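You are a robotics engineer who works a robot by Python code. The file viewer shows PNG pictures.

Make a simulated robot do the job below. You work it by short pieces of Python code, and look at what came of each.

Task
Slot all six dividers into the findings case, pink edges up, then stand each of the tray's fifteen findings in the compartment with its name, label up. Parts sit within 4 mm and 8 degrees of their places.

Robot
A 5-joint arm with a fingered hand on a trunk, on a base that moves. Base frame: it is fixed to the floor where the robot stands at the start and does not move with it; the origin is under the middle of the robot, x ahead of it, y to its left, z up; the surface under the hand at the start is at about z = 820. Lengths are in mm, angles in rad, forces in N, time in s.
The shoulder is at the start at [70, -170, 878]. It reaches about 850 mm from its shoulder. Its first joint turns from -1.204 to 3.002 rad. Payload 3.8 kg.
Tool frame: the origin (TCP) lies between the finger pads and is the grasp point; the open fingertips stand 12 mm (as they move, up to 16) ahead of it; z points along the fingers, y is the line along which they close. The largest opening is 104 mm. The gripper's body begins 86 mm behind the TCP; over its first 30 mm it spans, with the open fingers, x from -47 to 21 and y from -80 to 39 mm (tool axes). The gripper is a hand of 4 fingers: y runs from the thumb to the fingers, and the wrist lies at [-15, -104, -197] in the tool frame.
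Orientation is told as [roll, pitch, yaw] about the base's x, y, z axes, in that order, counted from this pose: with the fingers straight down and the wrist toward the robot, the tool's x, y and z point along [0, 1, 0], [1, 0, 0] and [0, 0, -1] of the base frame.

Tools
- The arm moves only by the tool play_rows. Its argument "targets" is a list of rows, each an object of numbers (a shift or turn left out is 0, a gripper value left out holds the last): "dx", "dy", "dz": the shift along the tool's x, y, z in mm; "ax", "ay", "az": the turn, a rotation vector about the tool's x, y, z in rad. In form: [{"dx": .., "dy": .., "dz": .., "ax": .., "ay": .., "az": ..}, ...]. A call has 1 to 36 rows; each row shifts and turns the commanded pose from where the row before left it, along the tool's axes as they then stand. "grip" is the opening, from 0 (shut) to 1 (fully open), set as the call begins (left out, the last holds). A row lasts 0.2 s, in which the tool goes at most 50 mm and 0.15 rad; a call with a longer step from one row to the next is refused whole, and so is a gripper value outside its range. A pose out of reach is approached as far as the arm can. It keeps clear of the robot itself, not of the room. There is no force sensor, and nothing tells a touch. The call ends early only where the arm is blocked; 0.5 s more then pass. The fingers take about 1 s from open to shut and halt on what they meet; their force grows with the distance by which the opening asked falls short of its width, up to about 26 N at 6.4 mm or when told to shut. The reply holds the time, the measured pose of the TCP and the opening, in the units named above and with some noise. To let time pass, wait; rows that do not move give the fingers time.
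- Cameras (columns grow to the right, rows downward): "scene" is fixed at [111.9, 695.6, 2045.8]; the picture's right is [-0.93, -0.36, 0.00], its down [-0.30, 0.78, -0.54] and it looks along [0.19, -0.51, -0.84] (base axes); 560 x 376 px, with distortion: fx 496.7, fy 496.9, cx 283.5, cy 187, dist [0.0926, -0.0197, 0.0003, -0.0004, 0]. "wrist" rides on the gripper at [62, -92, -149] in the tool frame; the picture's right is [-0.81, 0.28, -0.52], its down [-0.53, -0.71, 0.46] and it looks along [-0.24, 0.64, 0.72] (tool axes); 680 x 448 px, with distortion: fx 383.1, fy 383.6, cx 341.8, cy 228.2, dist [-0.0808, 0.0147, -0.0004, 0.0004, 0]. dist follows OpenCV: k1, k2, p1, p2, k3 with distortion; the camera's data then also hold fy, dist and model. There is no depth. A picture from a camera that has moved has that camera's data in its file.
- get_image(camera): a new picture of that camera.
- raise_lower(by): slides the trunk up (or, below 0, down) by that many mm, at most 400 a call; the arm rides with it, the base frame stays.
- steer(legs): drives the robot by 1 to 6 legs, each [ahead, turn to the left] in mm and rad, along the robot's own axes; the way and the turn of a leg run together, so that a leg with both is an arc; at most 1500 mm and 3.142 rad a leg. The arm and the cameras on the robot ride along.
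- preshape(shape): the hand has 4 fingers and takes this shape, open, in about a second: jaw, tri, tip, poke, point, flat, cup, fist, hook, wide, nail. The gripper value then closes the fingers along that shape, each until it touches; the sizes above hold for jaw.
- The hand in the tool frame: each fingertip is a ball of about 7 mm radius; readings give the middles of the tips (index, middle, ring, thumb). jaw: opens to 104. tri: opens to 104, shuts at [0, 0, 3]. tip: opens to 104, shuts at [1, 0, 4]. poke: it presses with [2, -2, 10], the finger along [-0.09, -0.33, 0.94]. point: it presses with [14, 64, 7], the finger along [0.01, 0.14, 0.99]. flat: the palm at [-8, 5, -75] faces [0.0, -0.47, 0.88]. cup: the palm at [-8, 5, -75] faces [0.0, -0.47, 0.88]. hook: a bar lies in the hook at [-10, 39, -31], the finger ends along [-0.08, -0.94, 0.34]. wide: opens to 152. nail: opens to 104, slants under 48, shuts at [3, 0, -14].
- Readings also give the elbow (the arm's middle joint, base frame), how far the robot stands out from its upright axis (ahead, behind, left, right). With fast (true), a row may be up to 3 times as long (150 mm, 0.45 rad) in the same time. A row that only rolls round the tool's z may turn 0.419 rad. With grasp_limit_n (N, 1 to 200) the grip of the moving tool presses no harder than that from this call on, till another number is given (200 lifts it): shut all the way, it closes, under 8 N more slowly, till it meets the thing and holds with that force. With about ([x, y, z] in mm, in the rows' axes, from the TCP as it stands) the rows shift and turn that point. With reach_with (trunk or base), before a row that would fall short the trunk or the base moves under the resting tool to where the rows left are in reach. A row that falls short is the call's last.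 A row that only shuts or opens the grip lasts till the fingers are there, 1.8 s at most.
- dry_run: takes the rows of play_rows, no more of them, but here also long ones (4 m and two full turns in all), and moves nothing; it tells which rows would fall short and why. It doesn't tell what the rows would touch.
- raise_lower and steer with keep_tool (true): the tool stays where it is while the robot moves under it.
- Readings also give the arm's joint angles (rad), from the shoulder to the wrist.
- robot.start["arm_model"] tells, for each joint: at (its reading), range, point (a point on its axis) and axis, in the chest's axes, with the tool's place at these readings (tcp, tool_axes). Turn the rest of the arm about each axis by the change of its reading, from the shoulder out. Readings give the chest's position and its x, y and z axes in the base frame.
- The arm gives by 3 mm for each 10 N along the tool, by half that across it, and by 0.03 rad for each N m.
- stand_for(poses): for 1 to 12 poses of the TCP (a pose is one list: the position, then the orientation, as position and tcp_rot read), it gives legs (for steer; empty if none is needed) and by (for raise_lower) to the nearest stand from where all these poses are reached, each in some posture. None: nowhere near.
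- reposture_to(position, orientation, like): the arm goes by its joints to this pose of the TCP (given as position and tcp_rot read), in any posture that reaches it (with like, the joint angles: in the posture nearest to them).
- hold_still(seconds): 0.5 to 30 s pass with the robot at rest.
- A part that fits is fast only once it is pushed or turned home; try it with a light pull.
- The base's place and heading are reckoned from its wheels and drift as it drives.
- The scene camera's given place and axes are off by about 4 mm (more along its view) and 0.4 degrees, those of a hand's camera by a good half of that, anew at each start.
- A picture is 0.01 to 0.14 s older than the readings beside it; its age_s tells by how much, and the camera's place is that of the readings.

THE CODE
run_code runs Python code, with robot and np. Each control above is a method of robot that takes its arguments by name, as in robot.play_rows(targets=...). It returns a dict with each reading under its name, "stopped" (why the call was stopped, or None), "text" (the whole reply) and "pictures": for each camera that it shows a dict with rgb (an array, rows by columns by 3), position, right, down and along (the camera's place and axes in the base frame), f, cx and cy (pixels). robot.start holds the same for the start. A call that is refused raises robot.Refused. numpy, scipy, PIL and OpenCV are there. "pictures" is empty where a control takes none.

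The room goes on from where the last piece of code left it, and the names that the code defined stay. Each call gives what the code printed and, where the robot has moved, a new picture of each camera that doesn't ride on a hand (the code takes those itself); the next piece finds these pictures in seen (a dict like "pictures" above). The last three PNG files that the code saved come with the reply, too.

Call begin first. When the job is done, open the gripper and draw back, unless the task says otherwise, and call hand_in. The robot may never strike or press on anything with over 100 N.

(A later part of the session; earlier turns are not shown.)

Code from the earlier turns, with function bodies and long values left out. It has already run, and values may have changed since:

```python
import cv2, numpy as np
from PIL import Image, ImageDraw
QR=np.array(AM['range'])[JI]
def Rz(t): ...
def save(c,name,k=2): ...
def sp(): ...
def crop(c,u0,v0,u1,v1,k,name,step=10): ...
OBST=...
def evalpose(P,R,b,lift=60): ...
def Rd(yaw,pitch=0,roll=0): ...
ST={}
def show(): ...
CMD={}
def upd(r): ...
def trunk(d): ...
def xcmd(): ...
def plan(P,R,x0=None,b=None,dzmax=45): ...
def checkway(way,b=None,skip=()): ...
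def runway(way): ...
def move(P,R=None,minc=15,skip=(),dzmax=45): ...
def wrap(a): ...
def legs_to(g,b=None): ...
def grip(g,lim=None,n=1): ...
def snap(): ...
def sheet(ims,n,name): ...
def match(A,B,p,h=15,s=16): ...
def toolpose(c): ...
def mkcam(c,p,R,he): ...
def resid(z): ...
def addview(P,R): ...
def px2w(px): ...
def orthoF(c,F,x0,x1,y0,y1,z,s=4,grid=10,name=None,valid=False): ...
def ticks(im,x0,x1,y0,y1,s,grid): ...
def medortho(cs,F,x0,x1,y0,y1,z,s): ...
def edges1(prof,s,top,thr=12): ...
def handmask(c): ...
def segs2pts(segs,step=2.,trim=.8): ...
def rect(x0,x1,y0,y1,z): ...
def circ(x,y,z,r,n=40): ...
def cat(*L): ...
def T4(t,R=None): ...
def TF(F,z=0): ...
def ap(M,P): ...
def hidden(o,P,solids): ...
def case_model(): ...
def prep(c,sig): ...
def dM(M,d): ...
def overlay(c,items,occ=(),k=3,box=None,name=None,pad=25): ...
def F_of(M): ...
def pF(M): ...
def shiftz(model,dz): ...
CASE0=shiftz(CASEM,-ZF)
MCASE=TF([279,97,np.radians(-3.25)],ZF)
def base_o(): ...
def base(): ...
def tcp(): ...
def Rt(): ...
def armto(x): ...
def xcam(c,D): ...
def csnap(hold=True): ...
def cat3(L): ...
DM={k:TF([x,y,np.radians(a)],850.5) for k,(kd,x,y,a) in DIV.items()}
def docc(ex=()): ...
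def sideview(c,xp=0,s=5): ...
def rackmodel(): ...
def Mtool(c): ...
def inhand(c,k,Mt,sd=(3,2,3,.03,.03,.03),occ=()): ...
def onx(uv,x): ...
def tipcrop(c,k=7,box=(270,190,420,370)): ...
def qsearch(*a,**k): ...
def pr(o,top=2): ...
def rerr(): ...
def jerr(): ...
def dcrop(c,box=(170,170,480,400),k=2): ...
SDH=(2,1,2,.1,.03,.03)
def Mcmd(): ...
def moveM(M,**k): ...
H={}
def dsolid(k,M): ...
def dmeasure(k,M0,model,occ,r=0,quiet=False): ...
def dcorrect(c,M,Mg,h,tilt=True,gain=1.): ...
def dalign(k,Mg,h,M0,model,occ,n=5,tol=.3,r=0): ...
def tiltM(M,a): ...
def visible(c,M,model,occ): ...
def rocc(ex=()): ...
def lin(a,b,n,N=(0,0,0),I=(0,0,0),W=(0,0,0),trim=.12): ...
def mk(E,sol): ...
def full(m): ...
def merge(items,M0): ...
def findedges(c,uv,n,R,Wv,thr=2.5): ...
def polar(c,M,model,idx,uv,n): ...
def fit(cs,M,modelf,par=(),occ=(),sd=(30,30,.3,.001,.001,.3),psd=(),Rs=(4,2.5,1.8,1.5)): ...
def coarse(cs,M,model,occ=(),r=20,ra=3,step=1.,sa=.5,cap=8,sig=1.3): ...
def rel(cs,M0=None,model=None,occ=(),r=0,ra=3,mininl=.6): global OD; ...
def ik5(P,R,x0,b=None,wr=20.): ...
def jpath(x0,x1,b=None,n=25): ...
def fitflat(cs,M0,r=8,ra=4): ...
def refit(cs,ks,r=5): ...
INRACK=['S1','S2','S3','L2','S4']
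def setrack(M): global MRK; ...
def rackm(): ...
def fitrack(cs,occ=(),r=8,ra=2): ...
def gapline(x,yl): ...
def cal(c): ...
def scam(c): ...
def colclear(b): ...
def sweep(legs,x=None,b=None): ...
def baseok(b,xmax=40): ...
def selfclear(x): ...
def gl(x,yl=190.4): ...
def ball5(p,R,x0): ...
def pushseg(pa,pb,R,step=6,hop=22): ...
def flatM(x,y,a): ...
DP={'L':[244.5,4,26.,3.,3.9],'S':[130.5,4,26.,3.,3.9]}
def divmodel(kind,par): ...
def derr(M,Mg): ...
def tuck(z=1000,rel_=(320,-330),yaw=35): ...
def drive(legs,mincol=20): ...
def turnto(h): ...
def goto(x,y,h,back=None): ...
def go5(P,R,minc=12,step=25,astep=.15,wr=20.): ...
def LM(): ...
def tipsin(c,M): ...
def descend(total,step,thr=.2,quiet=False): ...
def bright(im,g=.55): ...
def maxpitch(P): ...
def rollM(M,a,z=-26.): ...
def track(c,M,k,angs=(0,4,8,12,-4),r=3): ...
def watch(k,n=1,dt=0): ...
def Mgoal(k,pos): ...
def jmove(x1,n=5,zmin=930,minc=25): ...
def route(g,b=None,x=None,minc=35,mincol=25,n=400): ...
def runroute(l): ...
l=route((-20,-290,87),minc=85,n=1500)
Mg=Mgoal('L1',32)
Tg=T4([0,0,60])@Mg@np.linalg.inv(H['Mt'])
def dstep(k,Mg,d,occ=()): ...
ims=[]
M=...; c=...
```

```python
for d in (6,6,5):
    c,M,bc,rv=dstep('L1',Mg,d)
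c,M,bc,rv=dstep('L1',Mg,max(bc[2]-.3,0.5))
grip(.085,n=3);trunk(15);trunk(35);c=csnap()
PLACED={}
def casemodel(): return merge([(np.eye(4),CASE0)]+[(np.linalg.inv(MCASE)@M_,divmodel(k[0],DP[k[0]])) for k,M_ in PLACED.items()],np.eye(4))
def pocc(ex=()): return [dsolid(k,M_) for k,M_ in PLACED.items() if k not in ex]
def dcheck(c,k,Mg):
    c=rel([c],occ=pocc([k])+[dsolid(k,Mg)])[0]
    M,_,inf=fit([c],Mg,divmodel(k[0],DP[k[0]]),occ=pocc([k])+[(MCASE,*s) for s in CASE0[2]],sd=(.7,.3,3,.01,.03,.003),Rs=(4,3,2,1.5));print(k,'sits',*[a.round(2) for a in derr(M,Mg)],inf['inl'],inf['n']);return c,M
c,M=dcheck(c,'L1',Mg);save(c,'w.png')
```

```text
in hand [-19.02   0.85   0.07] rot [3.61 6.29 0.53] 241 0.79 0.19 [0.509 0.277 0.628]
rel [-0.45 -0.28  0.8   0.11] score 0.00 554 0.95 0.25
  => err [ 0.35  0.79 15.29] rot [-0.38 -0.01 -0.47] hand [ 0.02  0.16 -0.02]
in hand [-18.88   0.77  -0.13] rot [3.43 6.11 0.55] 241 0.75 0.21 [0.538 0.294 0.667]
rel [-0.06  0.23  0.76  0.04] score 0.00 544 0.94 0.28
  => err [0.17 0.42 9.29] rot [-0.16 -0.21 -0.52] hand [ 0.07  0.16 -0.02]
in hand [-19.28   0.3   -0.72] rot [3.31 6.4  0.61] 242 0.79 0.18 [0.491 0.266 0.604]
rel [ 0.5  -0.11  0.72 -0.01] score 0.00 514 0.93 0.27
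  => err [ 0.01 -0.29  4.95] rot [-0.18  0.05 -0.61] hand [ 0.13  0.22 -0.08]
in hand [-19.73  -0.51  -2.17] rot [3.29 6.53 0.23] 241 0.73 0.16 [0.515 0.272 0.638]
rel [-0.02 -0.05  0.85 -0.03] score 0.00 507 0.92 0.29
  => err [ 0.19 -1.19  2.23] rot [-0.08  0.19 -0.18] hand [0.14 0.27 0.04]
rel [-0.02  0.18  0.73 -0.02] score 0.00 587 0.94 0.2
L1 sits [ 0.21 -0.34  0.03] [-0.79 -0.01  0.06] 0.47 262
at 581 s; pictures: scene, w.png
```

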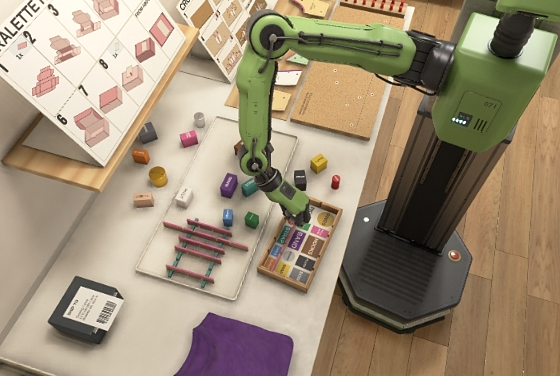

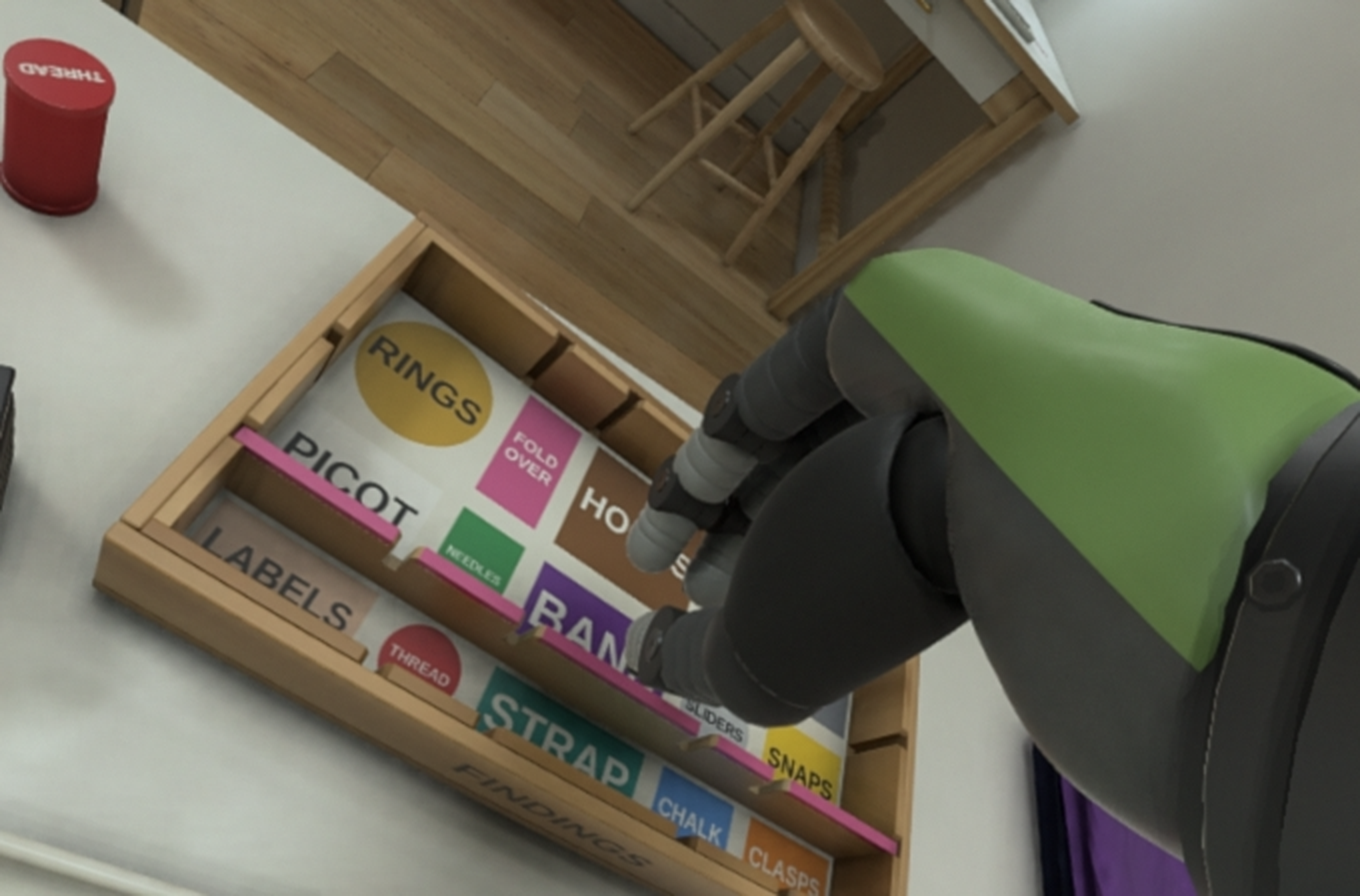

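```python
PLACED['L1']=Mg;DM.pop('L1')
Mg=Mgoal('L2',-8)
o=qsearch([((524,182,850),Rd(93,-6)),(Mg[:3,3]-[0,0,4],Rd(-3.2,-2))],n=6000,xr=(-250,60),yr=(100,460),hr=(-30,60));pr(o,6)
o=qsearch([(Mg[:3,3]-[0,0,4],Rd(-3.2,-2))],n=3000,xr=(-350,60),yr=(100,460),hr=(-30,60));pr(o,4)
o=qsearch([((524,182,850),Rd(93,-6))],n=2000,xr=(-350,60),yr=(100,460),hr=(-30,60));pr(o,4)
```

```text
1.84 n=6 [-204.  102.   60.] [  -0.8     1.82    1.      0.96    1.4  1128.25] m0.35 c75 [2.1 8.2 5.8] | [  -0.94    1.18    2.34   -1.42    2.08 1284.55] m0.17 c118 [ 1.1 12.  14.4]
  1.73 n=6 [-197.  113.   56.] [  -0.78    1.89    1.06    0.95    1.42 1106.95] m0.37 c75 [2.3 8.9 6. ] | [  -0.87    1.13    2.38   -1.45    1.96 1274.18] m0.13 c118 [ 1.1 11.9 12.8]
  1.63 n=6 [-196.  126.   53.] [  -0.76    1.94    1.08    0.98    1.44 1085.93] m0.39 c75 [ 2.6 10.1  6.4] | [  -0.86    1.13    2.39   -1.44    1.92 1270.46] m0.12 c118 [ 1.1 12.3 13.9]
  1.39 n=6 [-186.  142.   50.] [  -0.73    2.      1.13    0.98    1.46 1064.49] m0.42 c75 [ 2.9 11.4  6.9] | [  -0.83    1.13    2.44   -1.46    1.85 1258.56] m0.07 c119 [ 1.1 12.5 14.8]
  -0.14 n=6 [-225.  127.   58.] [  -0.78    1.88    0.86    1.13    1.44 1075.98] m0.37 c75 [ 3.3 13.   8.2] | [  -1.06    1.37    2.26   -1.29    2.29 1296.86] m0.09 c120 [ 1.8 19.6 49.5]
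  -0.65 n=6 [-187.  137.   54.] [  -0.79    1.88    1.11    0.93    1.38 1119.46] m0.36 c75 [2.1 8.1 5.5] | [  -1.09    1.47    2.45   -1.44    2.33 1257.44] m0.06 c119 [ 1.2 12.6 80. ]
  2.92 n=530 [-184.  443.   -3.] [  -0.89    2.27    2.11   -0.55    2.27 1178.99] m0.26 c118 [0.5 5.2 5.2]
  2.91 n=530 [-173.  434.   -3.] [  -0.89    2.25    2.16   -0.6     2.26 1181.38] m0.26 c118 [0.5 5.1 5.6]
  2.91 n=530 [-175.  429.   -2.] [  -0.9     2.27    2.17   -0.61    2.28 1180.55] m0.25 c118 [0.5 5.3 5.6]
  2.91 n=530 [-191.  426.   -2.] [  -0.9     2.32    2.13   -0.58    2.34 1177.73] m0.25 c118 [0.5 5.9 5.3]
  2.98 n=371 [  7. 114.  51.] [  -0.89    1.71    1.86    0.19    1.15 1251.46] m0.26 c75 [0.9 1.5 3.5]
  2.97 n=371 [  1. 121.  50.] [  -0.89    1.71    1.84    0.22    1.14 1251.09] m0.26 c75 [0.9 1.7 3.5]
  2.95 n=371 [ 12. 144.  46.] [  -0.89    1.76    1.88    0.22    1.14 1240.81] m0.26 c75 [0.9 1.7 3.5]
  2.95 n=371 [ -7. 138.  48.] [  -0.89    1.75    1.81    0.27    1.15 1243.44] m0.26 c75 [0.9 1.9 3.5]
at 581 s; pictures: none, as the robot has not moved
```

```python
for g in [(20,330,25),(30,400,15),(10,280,30),(0,220,38)]:
    bb=(g[0],g[1],np.radians(g[2]));e=evalpose((524,182,850),Rd(93,-6),bb);print(g,None if e is None else (e[1].round(2),np.round(e[5],1)),round(colclear(np.array(bb))))
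def stand(g,z=975,**k):
    tuck(z);l=route(g,**k);runroute(l);show()
stand((10,280,30),minc=60)
c=csnap();save(c,'w.png')
```

```text
(20, 330, 25) (array([  -0.9 ,    1.96,    1.73,    0.59,    1.01, 1204.28]), array([1.1, 3.7, 3.6])) 118
(30, 400, 15) (array([  -0.83,    2.1 ,    1.67,    0.78,    1.03, 1150.61]), array([1.7, 5.7, 4.1])) 48
(10, 280, 30) (array([  -0.88,    1.93,    1.78,    0.5 ,    1.06, 1207.63]), array([1.1, 3.2, 3.6])) 128
(0, 220, 38) (array([  -0.89,    1.84,    1.8 ,    0.39,    1.09, 1226.61]), array([1. , 2.6, 3.5])) 121
tcp [450.583 142.592 975.8  ] rpy [ 0.2  0.1 66.2] open 9.8 base [ 10.7 280.5  28.6] q [  -0.995    1.637    2.053   -0.127    1.133 1410.9  ] t 598.6
at 599 s; pictures: scene, w.png
```

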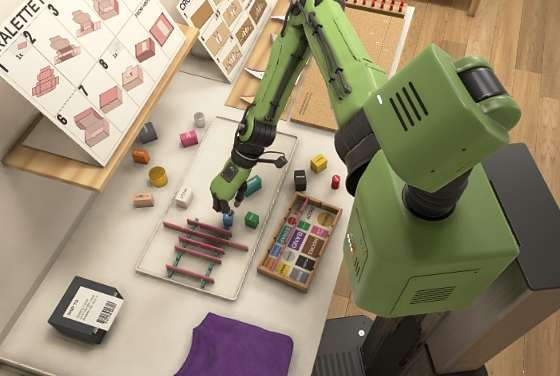

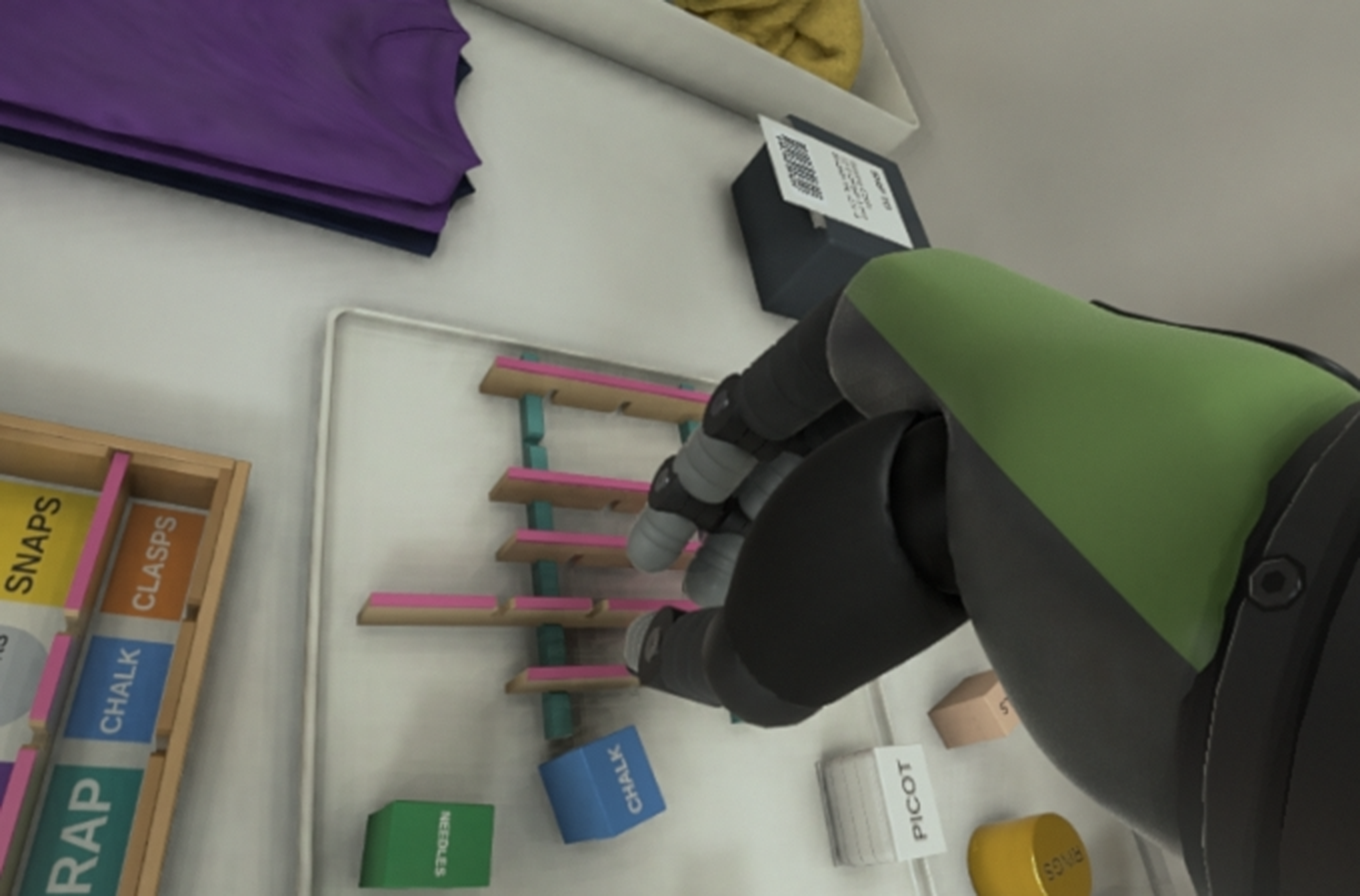

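```python
def CM(): return casemodel()
c=rel([c],MCASE,CM(),r=25,ra=3,mininl=.5)[0]
setrack(TF(F_of(fitrack([c],r=8,ra=1.5)),854))
MID=np.array([0,0,3.5])
def dpick_aim(k,flip=False,tilt=-6,depth=7.,xoff=0,yoff=-1.2):
    upd(robot.preshape(shape='tri')) if ST['shape']!='tri' else None
    if abs(ST['opening']-6.5)>2.5:
        grip(.15,lim=5,n=3);grip(.07,n=3)
    for h in (45,19):
        f=F_of(DM[k]);yaw=np.degrees(f[2])%180+90-(180 if flip else 0);R=Rd(yaw,tilt)
        G=ap(DM[k],[xoff,0,0])[0];G[2]=854-depth;G+=Rz(np.radians(yaw))@[yoff,0,0];P=G-R@MID
        move(P+[0,0,h],R,dzmax=30);c=csnap()
        setrack(TF(F_of(fitrack([c],r=3,ra=.5)),854))
        M,_,inf=fit([c],DM[k],divmodel(k[0],DP[k[0]]),occ=docc([k]),sd=(3,.7,.3,.03,.003,.006),Rs=(4,3,2,1.5));print(' own',pF(M)-pF(DM[k]),inf['inl'],inf['n'])
        DM[k]=M
    want=G+[0,0,19];have=c['p']+c['R']@MID;G2=ap(DM[k],[xoff,0,0])[0]+Rz(np.radians(yaw))@[yoff,0,0];d=G2-have;d[2]=0;print(' aim error',d.round(2))
    if np.linalg.norm(d)>.5: move(CMD['P']+d,CMD['R']);c=csnap();M,_,inf=fit([c],DM[k],divmodel(k[0],DP[k[0]]),occ=docc([k]),sd=(1,1,.3,.003,.003,.006),Rs=(3,2,1.5))
    print(' tips',tipsin(c,M)[[0,1,3]].tolist());return c,M
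def dpick_down(k,M,depth=7.):
    trunk(-12);descend(7,3.5,thr=.25);c=csnap()
    M,_,inf=fit([c],M,divmodel(k[0],DP[k[0]]),occ=docc([k]),sd=(1,1,1,.01,.003,.006),Rs=(3,2,1.5));print(' tips',tipsin(c,M)[[0,1,3]].tolist(),inf['inl'])
    H['Mt']=np.linalg.inv(Mtool(c))@M;return c
c,M=dpick_aim('L2')
c=dpick_down('L2',M);save(c,'w.png')
```

```text
rel [ 0.06  3.95 -0.51 -0.31] score 0.89 375 0.87 0.18
rack [520.05 226.77 853.7    0.61] 0.78 0.76 582
rack [519.52 225.28 853.68   0.4 ] 0.86 0.82 819
 own [ 1.04 -0.17 -0.06 -0.19] 0.99 294
rack [519.61 226.21 853.59   0.45] 0.83 0.81 756
 own [ 1.07 -0.2  -0.23 -0.29] 0.99 255
 aim error [0.62 0.5  0.  ]
 tips [[7.7, -9.4, 13.0], [-9.7, -9.1, 12.8], [-0.5, 14.2, 12.0]]
  z 854.0 dz 0.8 [ 0.   -0.06 -0.12]
  z 850.5 dz 0.5 [-0.    0.   -0.11]
 tips [[7.6, -9.8, -6.7], [-9.9, -8.9, -7.0], [-0.5, 13.8, -7.5]] 0.98
at 622 s; pictures: scene, w.png
```

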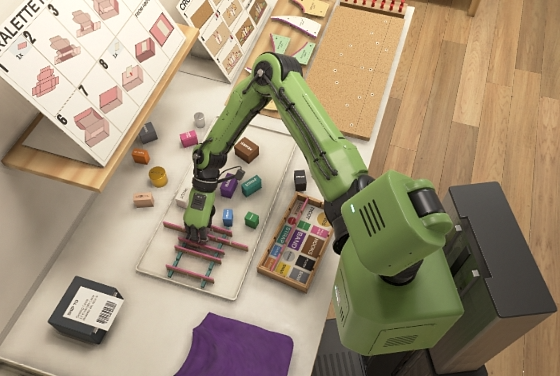

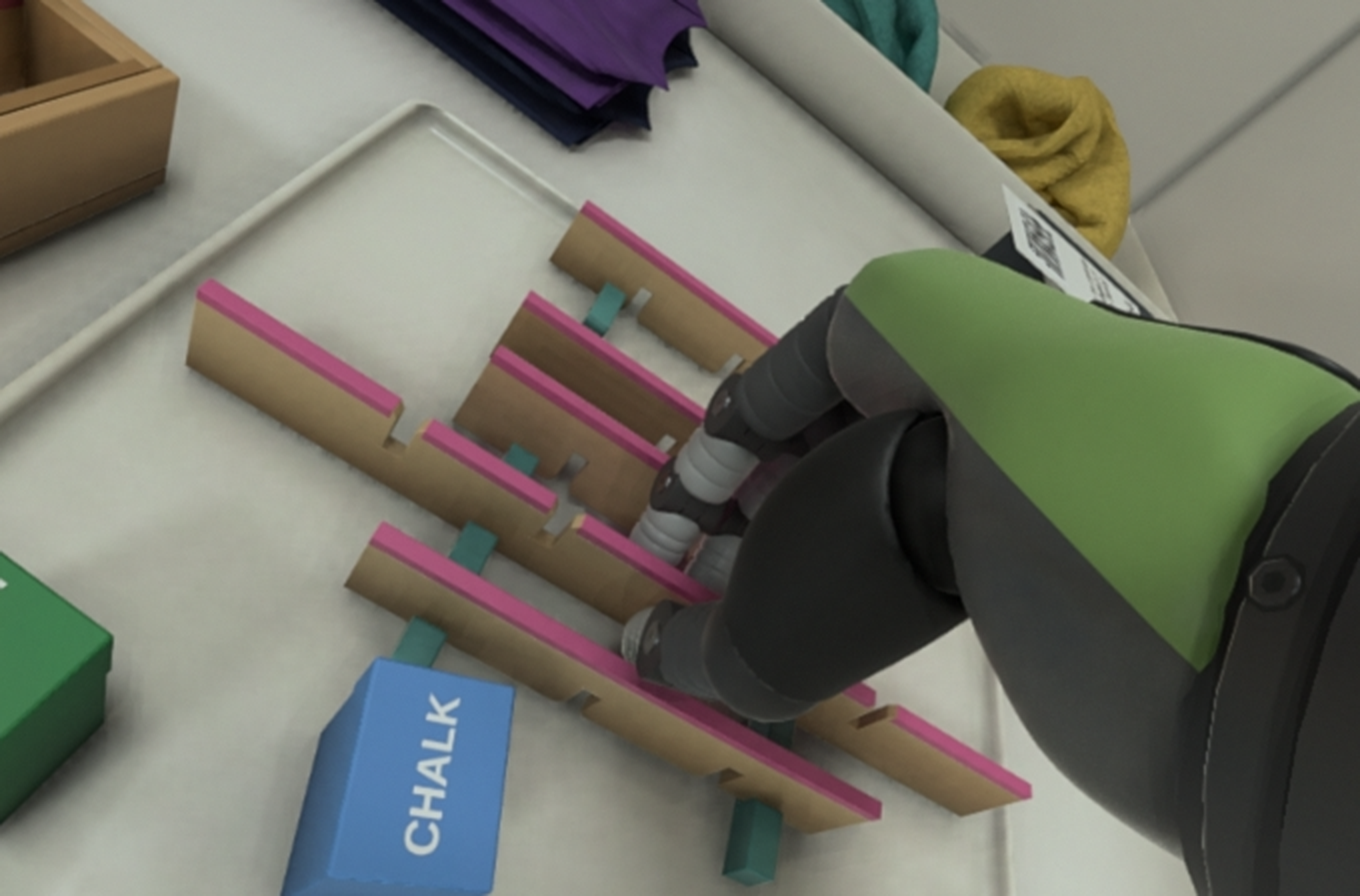

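```python
def settle(k,maxn=8,dt=2.):
    last=None;same=0
    for i in range(maxn):
        upd(robot.hold_still(seconds=dt));cur=(ST['opening'],str(ST['fingertips']))
        same=same+1 if cur==last else 0;last=cur
        if same>=2: break
    return watch(k)
def dpick_close(k):
    grip(.02,lim=5,n=3);watch(k);trunk(2.5);c,M=settle(k);trunk(8);c,M=watch(k);trunk(25);c,M=watch(k);INRACK.remove(k);DM.pop(k);return c,M
c,M=dpick_close('L2');save(c,'w.png')
```

```text
in hand [ 0.35  0.97 -4.25] rot [2.92 0.51 0.02] 246 0.98 0.12 [0.093 0.108 0.124]
     t 624.0 4.7 [[7.4, 9.1, 3.2], [-9.5, 8.0, 4.5], [-24.6, -4.4, -64.0], [-0.4, -6.9, 1.5]]
in hand [ 0.28 -0.19 -4.1 ] rot [ 0.64 -0.71  0.02] 245 0.98 0.13 [0.092 0.104 0.121]
     t 635.0 3.3 [[8.7, 8.0, 3.8], [-9.0, 7.5, 2.6], [-24.6, -4.4, -64.0], [-0.4, -7.7, 3.0]]
in hand [ 0.63 -0.11 -3.68] rot [ 2.18 -1.34  0.02] 243 0.95 0.12 [0.102 0.11  0.13 ]
     t 636.4 2.1 [[8.8, 7.2, 3.4], [-9.2, 7.3, 4.0], [-24.8, -5.3, -61.9], [-0.4, -8.2, 3.8]]
in hand [ 0.21 -0.14 -2.97] rot [-0.02  0.76  1.23] 246 0.99 0.1 [0.094 0.104 0.12 ]
     t 637.9 2.1 [[7.7, 8.7, 3.5], [-9.2, 7.3, 4.0], [-24.5, -6.8, -57.1], [0.3, -8.6, 3.3]]
at 638 s; pictures: scene, w.png
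```

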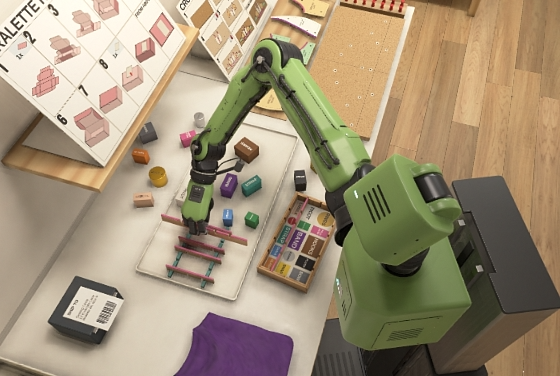

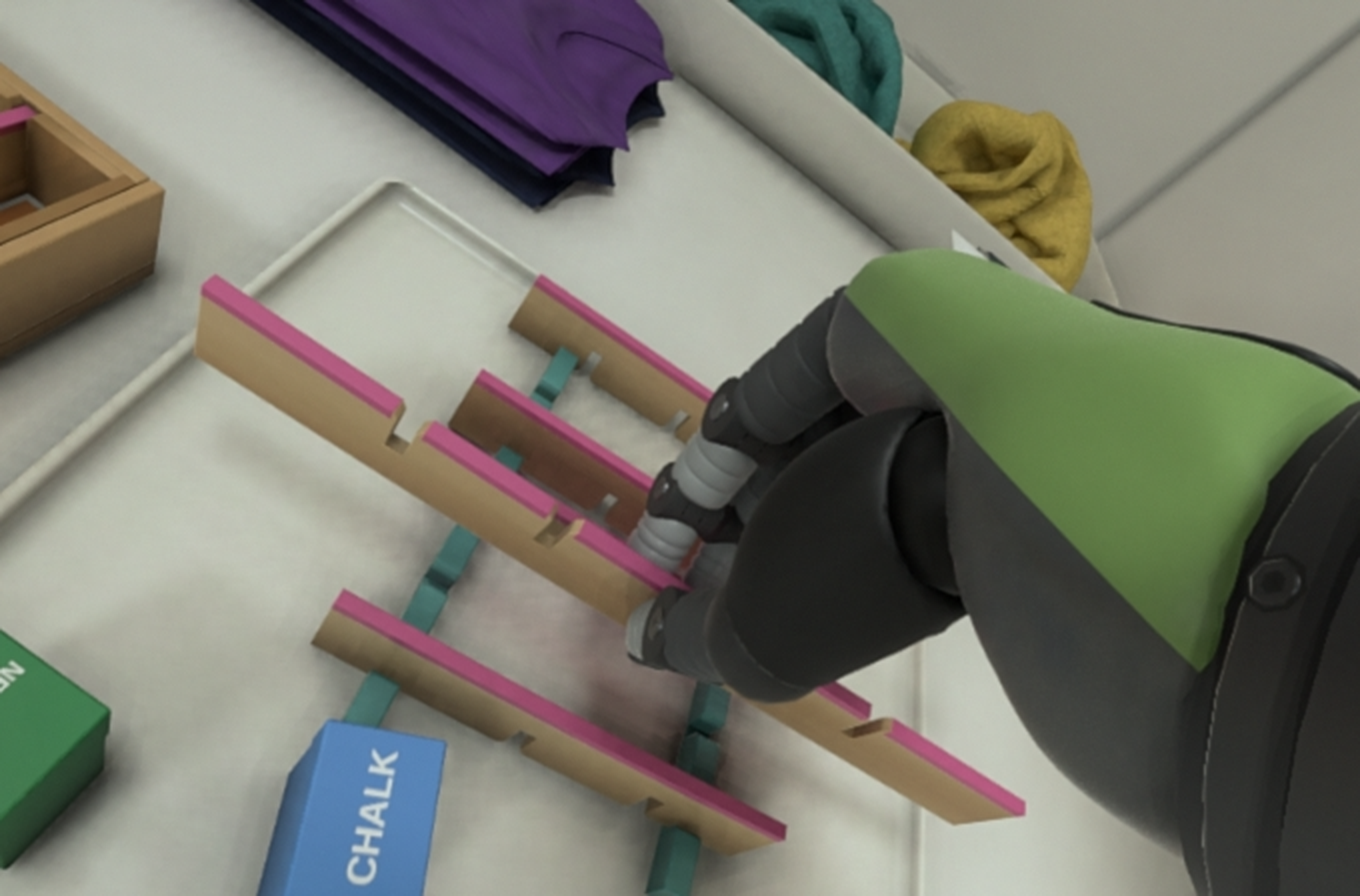

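```python
def tuck(z=1000,rel_=(320,-330),yaw=35,dzmax=70):
    b=base();P=Rz(b[2])@[rel_[0],rel_[1],z]+[b[0],b[1],0]
    if CMD['P'][2]<915 and CMD['P'][0]<600: trunk(915-CMD['P'][2])
    move(P,Rd(np.degrees(b[2])+yaw),dzmax=dzmax)
trunk(30);tuck(935,(400,-350),35);watch('L2')
l=route((-178,432,-2),minc=60);print(np.round(l,2));runroute(l);show()
c,M=watch('L2');save(c,'w.png')
c=rel([c],MCASE,CM(),occ=[dsolid('L2',M)],r=25,ra=3)[0];show()
```

```text
in hand [ 0.5  -0.03 -2.6 ] rot [ 1.36 -1.35  1.71] 247 0.98 0.07 [0.082 0.099 0.125]
     t 643.2 1.6 [[9.1, 8.4, 4.0], [-9.2, 7.3, 4.0], [-25.5, -7.0, -55.7], [0.3, -8.6, 3.3]]
[[   0.     -1.2 ]
 [-245.08    0.  ]
 [   0.      0.66]]
tcp [198.032  72.662 935.9  ] rpy [ 0.3 -0.1 34.8] open 1.6 base [-186.3  438.6   -2.2] q [  -0.901    1.878    1.937    0.005    1.393 1321.7  ] t 652.0
in hand [ 0.1  -0.19 -2.86] rot [ 1.27 -1.43  1.78] 247 0.93 0.11 [0.084 0.115 0.135]
     t 652.6 1.6 [[9.1, 8.4, 4.0], [-9.2, 7.3, 4.0], [-25.5, -7.0, -55.7], [0.3, -8.6, 3.3]]
rel [-0.43 -1.43  0.44 -0.52] score 0.89 598 0.87 0.19
tcp [198.463  73.06  935.9  ] rpy [ 0.3 -0.1 34.8] open 1.6 base [-189.   435.7   -1.7] q [  -0.901    1.876    1.936    0.005    1.393 1321.7  ] t 652.6
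at 653 s; pictures: scene, w.png
```

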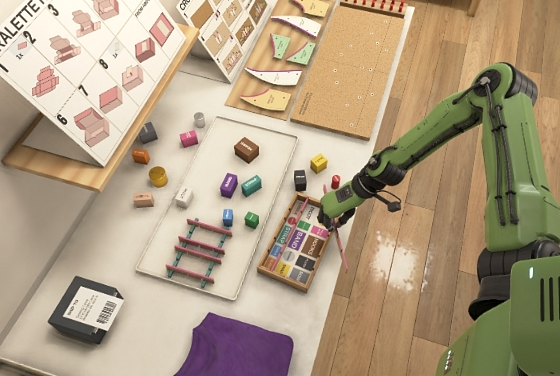

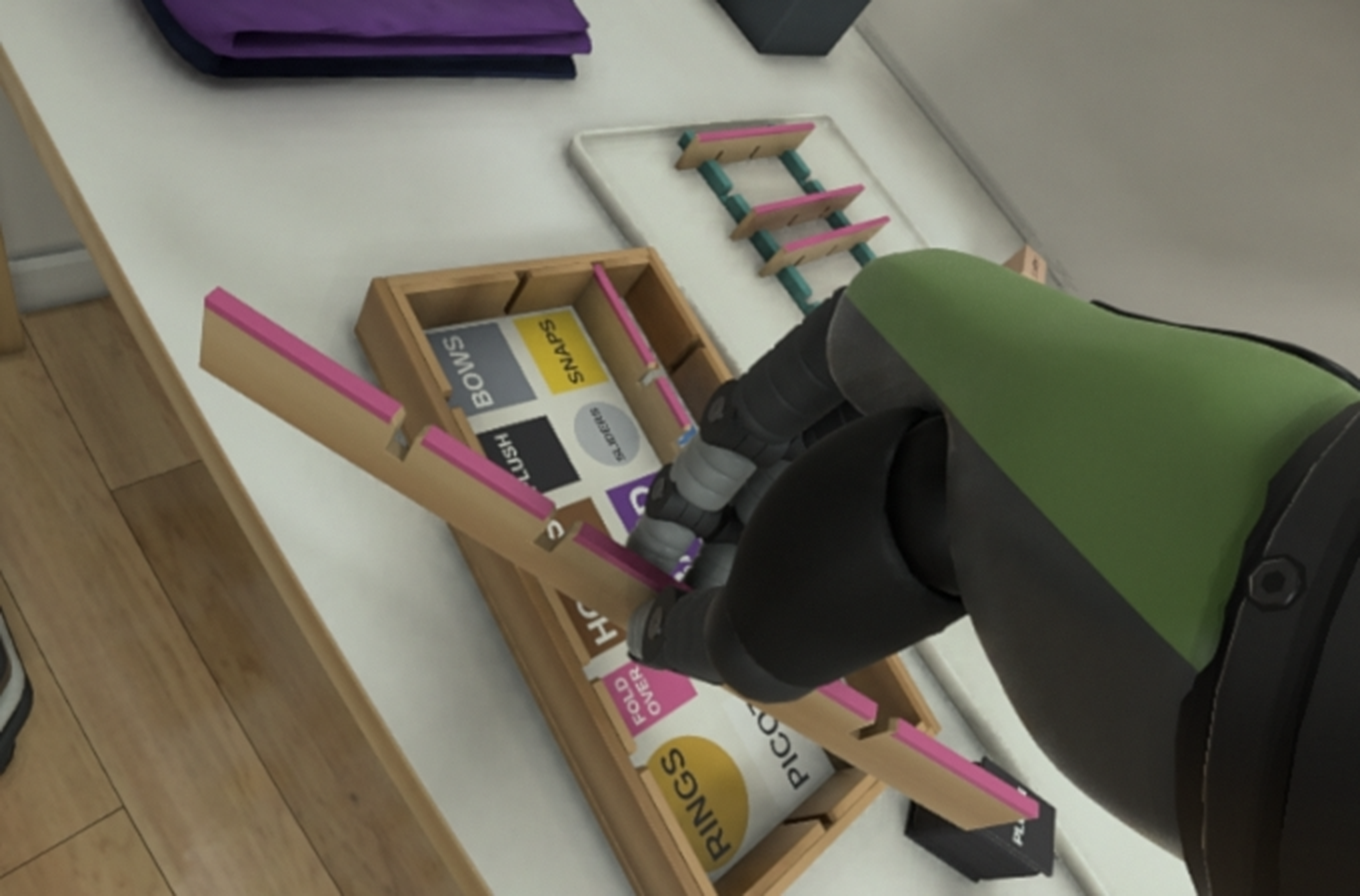

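```python
def dalign(k,Mg,h,M0,model,occ,n=5,tol=.3,r=0):
    for i in range(n):
        c,M=dmeasure(k,M0,model,occ,r=r if i==0 else 0);bc,rv=derr(M,Mg);L=DP[k[0]][0]/2
        ey=abs(bc[1])+abs(np.radians(rv[2]))*L
        print(' err',bc.round(2),'rot',rv.round(2),'worst y %.2f'%ey,'open',ST['opening'])
        if abs(bc[0])<tol and ey<.85 and abs(bc[2]-h)<1.3 and abs(rv[1])*L/57<1.2 and abs(rv[0])<2: return c,M,True
        if i<n-1: dcorrect(c,M,Mg,h,tilt=abs(rv[0])>1.2,gain=1 if np.linalg.norm(bc-[0,0,h])>2 else .65)
    return c,M,False
def dstep(k,Mg,d):
    trunk(-d);c,M=dmeasure(k,MCASE,CM(),[]);bc,rv=derr(M,Mg);print('  => err',bc.round(2),'rot',rv.round(2),'hand',rerr().round(2));return c,M,bc,rv
Mg=Mgoal('L2',-8)
moveM(T4([0,0,45])@Mg@np.linalg.inv(H['Mt']),dzmax=40)
c,M,ok=dalign('L2',Mg,31.5,MCASE,CM(),[],n=7,tol=.35);print(ok)
overlay(c,[(M,divmodel('L',DP['L'])),(MCASE,CM())],[dsolid('L2',M)],k=2,box=(0,0,680,448),name='c1.png');
```

```text
trunk differs 1226.6945920952223 1228.2
in hand [-0.02 -0.01 -2.54] rot [ 1.4  -1.26  1.64] 246 0.98 0.11 [0.097 0.09  0.129]
rel [-0.27 -0.78  0.92 -0.09] score 0.00 675 0.92 0.19
 err [-0.06  0.35 45.09] rot [ 0.26 -0.15  0.41] worst y 1.23 open 1.6
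in hand [-0.04 -0.02 -2.58] rot [ 1.67 -1.24  1.63] 246 0.93 0.13 [0.101 0.098 0.135]
rel [ 0.15  0.3   0.69 -0.09] score 0.00 655 0.91 0.21
 err [-0.52 -0.2  32.17] rot [ 0.59 -0.15 -0.08] worst y 0.38 open 1.6
in hand [-0.04 -0.01 -2.56] rot [ 1.75 -1.25  1.63] 246 0.96 0.14 [0.1   0.097 0.135]
rel [ 0.53 -0.15  0.39  0.09] score 0.00 653 0.92 0.22
 err [ 0.36  0.12 32.14] rot [ 0.73 -0.21 -0.08] worst y 0.30 open 1.6
in hand [-0.03 -0.04 -2.6 ] rot [ 1.62 -1.23  1.62] 246 0.95 0.14 [0.104 0.1   0.138]
rel [-0.03  0.89  1.21 -0.05] score 0.00 650 0.91 0.21
 err [-0.56 -0.12 30.94] rot [ 0.05  0.12 -0.14] worst y 0.43 open 1.6
in hand [-0.02 -0.01 -2.56] rot [ 1.76 -1.26  1.63] 246 0.95 0.15 [0.103 0.1   0.136]
rel [-0.44 -0.68  0.87  0.02] score 0.00 650 0.91 0.21
 err [ 0.45 -0.07 31.85] rot [ 0.1   0.13 -0.11] worst y 0.30 open 1.6
in hand [-0.03 -0.02 -2.58] rot [ 1.75 -1.24  1.62] 246 0.96 0.15 [0.102 0.097 0.135]
rel [-0.01  0.    0.91 -0.01] score 0.00 650 0.91 0.21
 err [ 0.2  -0.05 31.53] rot [ 0.13  0.13 -0.12] worst y 0.30 open 1.6
True
at 666 s; pictures: scene, c1.png
```

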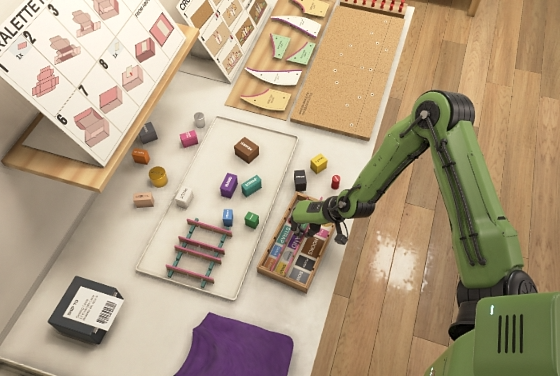

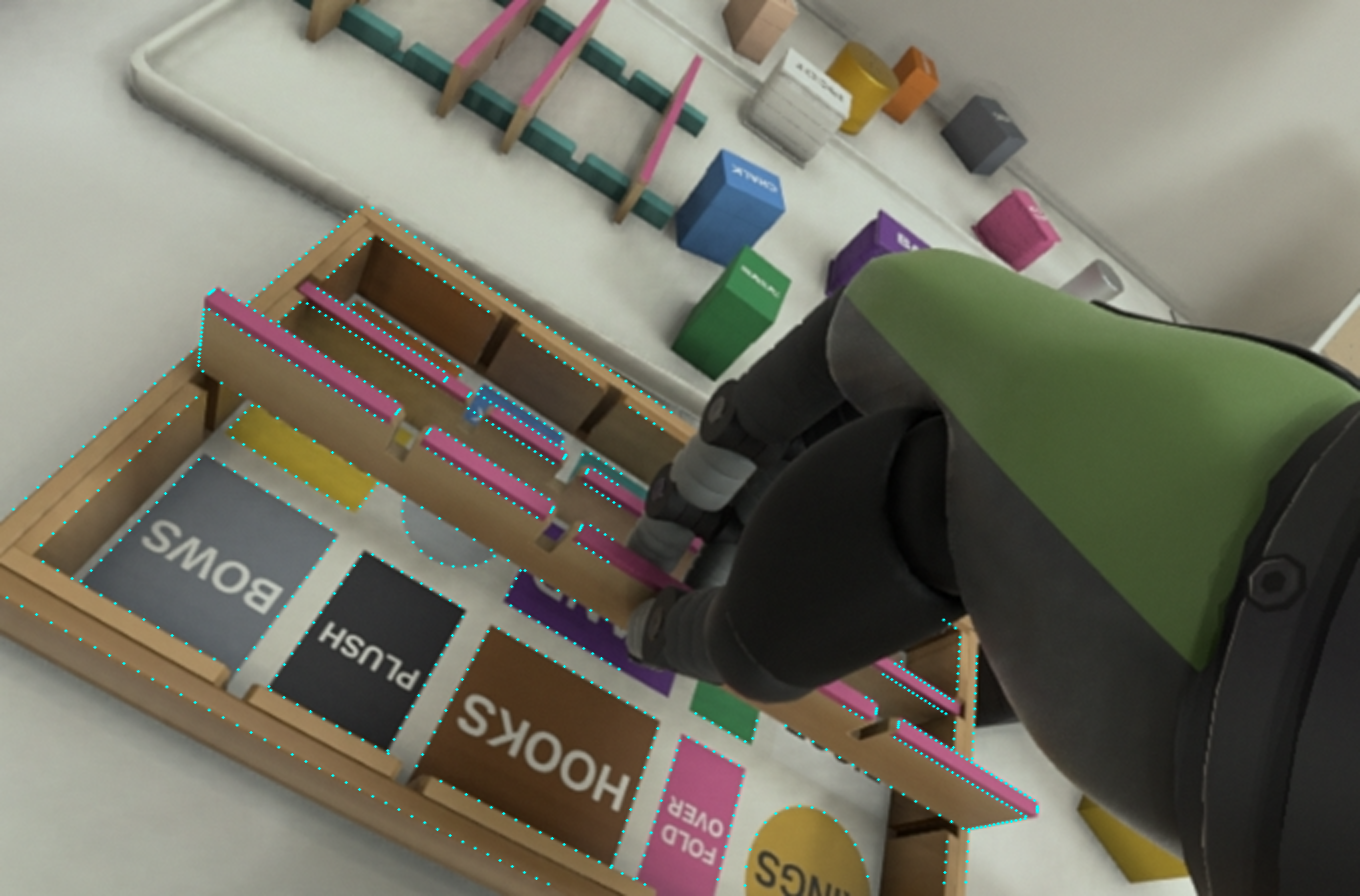

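```python
def dinsert(k,Mg,h0,steps=(4.5,3,3,6,6)):
    h=h0
    for d in steps:
        c,M,bc,rv=dstep(k,Mg,d);h-=d
        if bc[2]-h>1.8 or abs(rv[1])*DP[k[0]][0]/114>2.2: print('blocked');return c,M,False
        h=bc[2]
    return c,M,True
c,M,ok=dinsert('L2',Mg,31.5)
if ok:
    c,M,bc,rv=dstep('L2',Mg,derr(M,Mg)[0][2]-.5)
    grip(.085,n=3);trunk(15);trunk(35);c,M=dcheck(csnap(),'L2',Mg)
save(c,'w.png')
```

```text
in hand [-0.03 -0.04 -2.59] rot [ 1.52 -1.25  1.62] 246 0.95 0.15 [0.104 0.093 0.139]
rel [0.27 0.15 0.54 0.  ] score 0.00 638 0.91 0.22
  => err [-0.16 -0.19 27.35] rot [-0.05  0.1  -0.12] hand [-0.17 -0.2  -0.26]
in hand [-0.02 -0.01 -2.56] rot [ 1.77 -1.31  1.41] 246 0.85 0.14 [0.105 0.088 0.142]
rel [-0.12 -0.16  0.68  0.05] score 0.00 665 0.91 0.23
  => err [-0.34 -0.16 24.17] rot [0.23 0.19 0.09] hand [-0.17 -0.2  -0.26]
in hand [-0.07  0.23 -2.57] rot [ 4.63 -1.27  1.43] 247 0.91 0.11 [0.114 0.097 0.152]
rel [-0.62  0.23  0.48 -0.06] score 0.00 678 0.91 0.27
  => err [-0.31  0.14 20.76] rot [3.05 0.17 0.11] hand [-0.17 -0.2  -0.26]
in hand [-0.1   0.12 -2.55] rot [ 3.51 -1.09  1.41] 247 0.9 0.17 [0.113 0.099 0.151]
rel [ 0.31 -0.01  0.97  0.1 ] score 0.00 678 0.91 0.24
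  => err [-0.4   0.31 14.73] rot [2.03 0.01 0.06] hand [-0.16 -0.08 -0.2 ]
in hand [ 0.04  0.16 -2.37] rot [ 2.33 -1.28  1.42] 245 0.91 0.18 [0.122 0.093 0.167]
rel [ 0.66  0.01  0.18 -0.07] score 0.00 640 0.91 0.19
  => err [-0.85  0.16  9.37] rot [ 1.08  0.29 -0.04] hand [-0.33  0.09 -0.38]
in hand [-0.14  0.25 -1.96] rot [ 1.84 -1.43  1.69] 246 0.89 0.16 [0.123 0.096 0.168]
rel [-0.53  0.1   0.28  0.06] score 0.00 607 0.89 0.19
  => err [-0.34 -0.26 -0.3 ] rot [ 0.42  0.37 -0.25] hand [-0.4  -0.14 -0.21]
rel [-0.52 -0.58  0.56 -0.11] score 0.00 553 0.98 0.16
L2 sits [-0.12 -0.41 -0.15] [-0.25 -0.03  0.04] 0.82 252
at 677 s; pictures: scene, w.png
```

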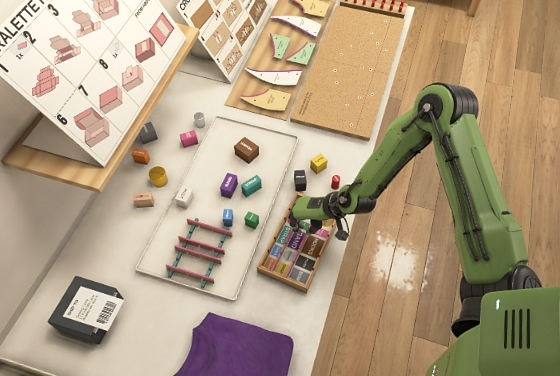

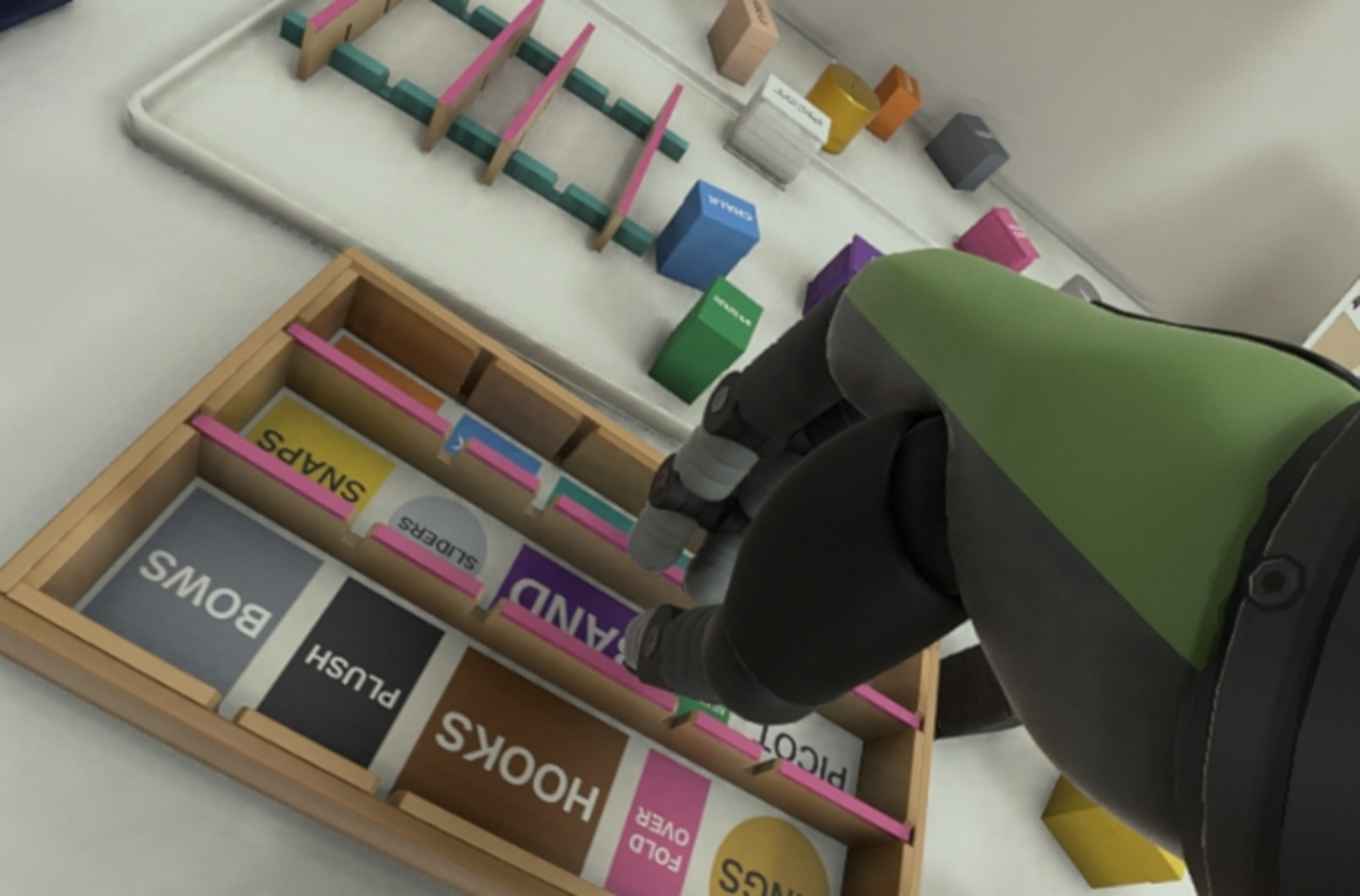

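```python
PLACED['L2']=Mgoal('L2',-8)
import inspect
```

```text
at 677 s; pictures: none, as the robot has not moved
```

```python
print(OBST,QR,MID,SDH)
c=csnap();Image.fromarray(c['rgb']).save('w.png');s=scam(sp());Image.fromarray(cv2.resize(s['rgb'],None,fx=2,fy=2,interpolation=cv2.INTER_CUBIC)).save('s.png');show()
```

```text
{'shelf': ((654, 130, 1154), (900, 308, 1186)), 'poster': ((675, -200, 1186), (900, 290, 1700)), 'wall': ((870, -2000, 0), (1000, 2000, 3000)), 'wall2': ((-2000, 835, 0), (1000, 1000, 3000)), 'printer': ((630, 400, 800), (790, 550, 930)), 'basket': ((130, 590, 800), (900, 850, 930)), 'poster2': ((660, -800, 800), (900, -340, 1160)), 'table': ((140, -1200, 780), (900, 850, 870)), 'shelf2': ((662, -50, 1154), (900, 130, 1186)), 'shelf3': ((672, -225, 1154), (900, -50, 1186))} [[-1.152  2.967]
 [-0.401  2.566]
 [ 0.035  2.513]
 [-2.007  2.007]
 [-3.002  3.002]] [0.  0.  3.5] (2, 1, 2, 0.1, 0.03, 0.03)
tcp [271.941  96.887 901.6  ] rpy [ 1.  -1.7 -0.1] open 9.9 base [-190.   434.6   -1.5] q [  -0.887    2.248    2.098   -0.511    2.26  1232.5  ] t 677.8
at 678 s; pictures: scene, w.png, s.png
```

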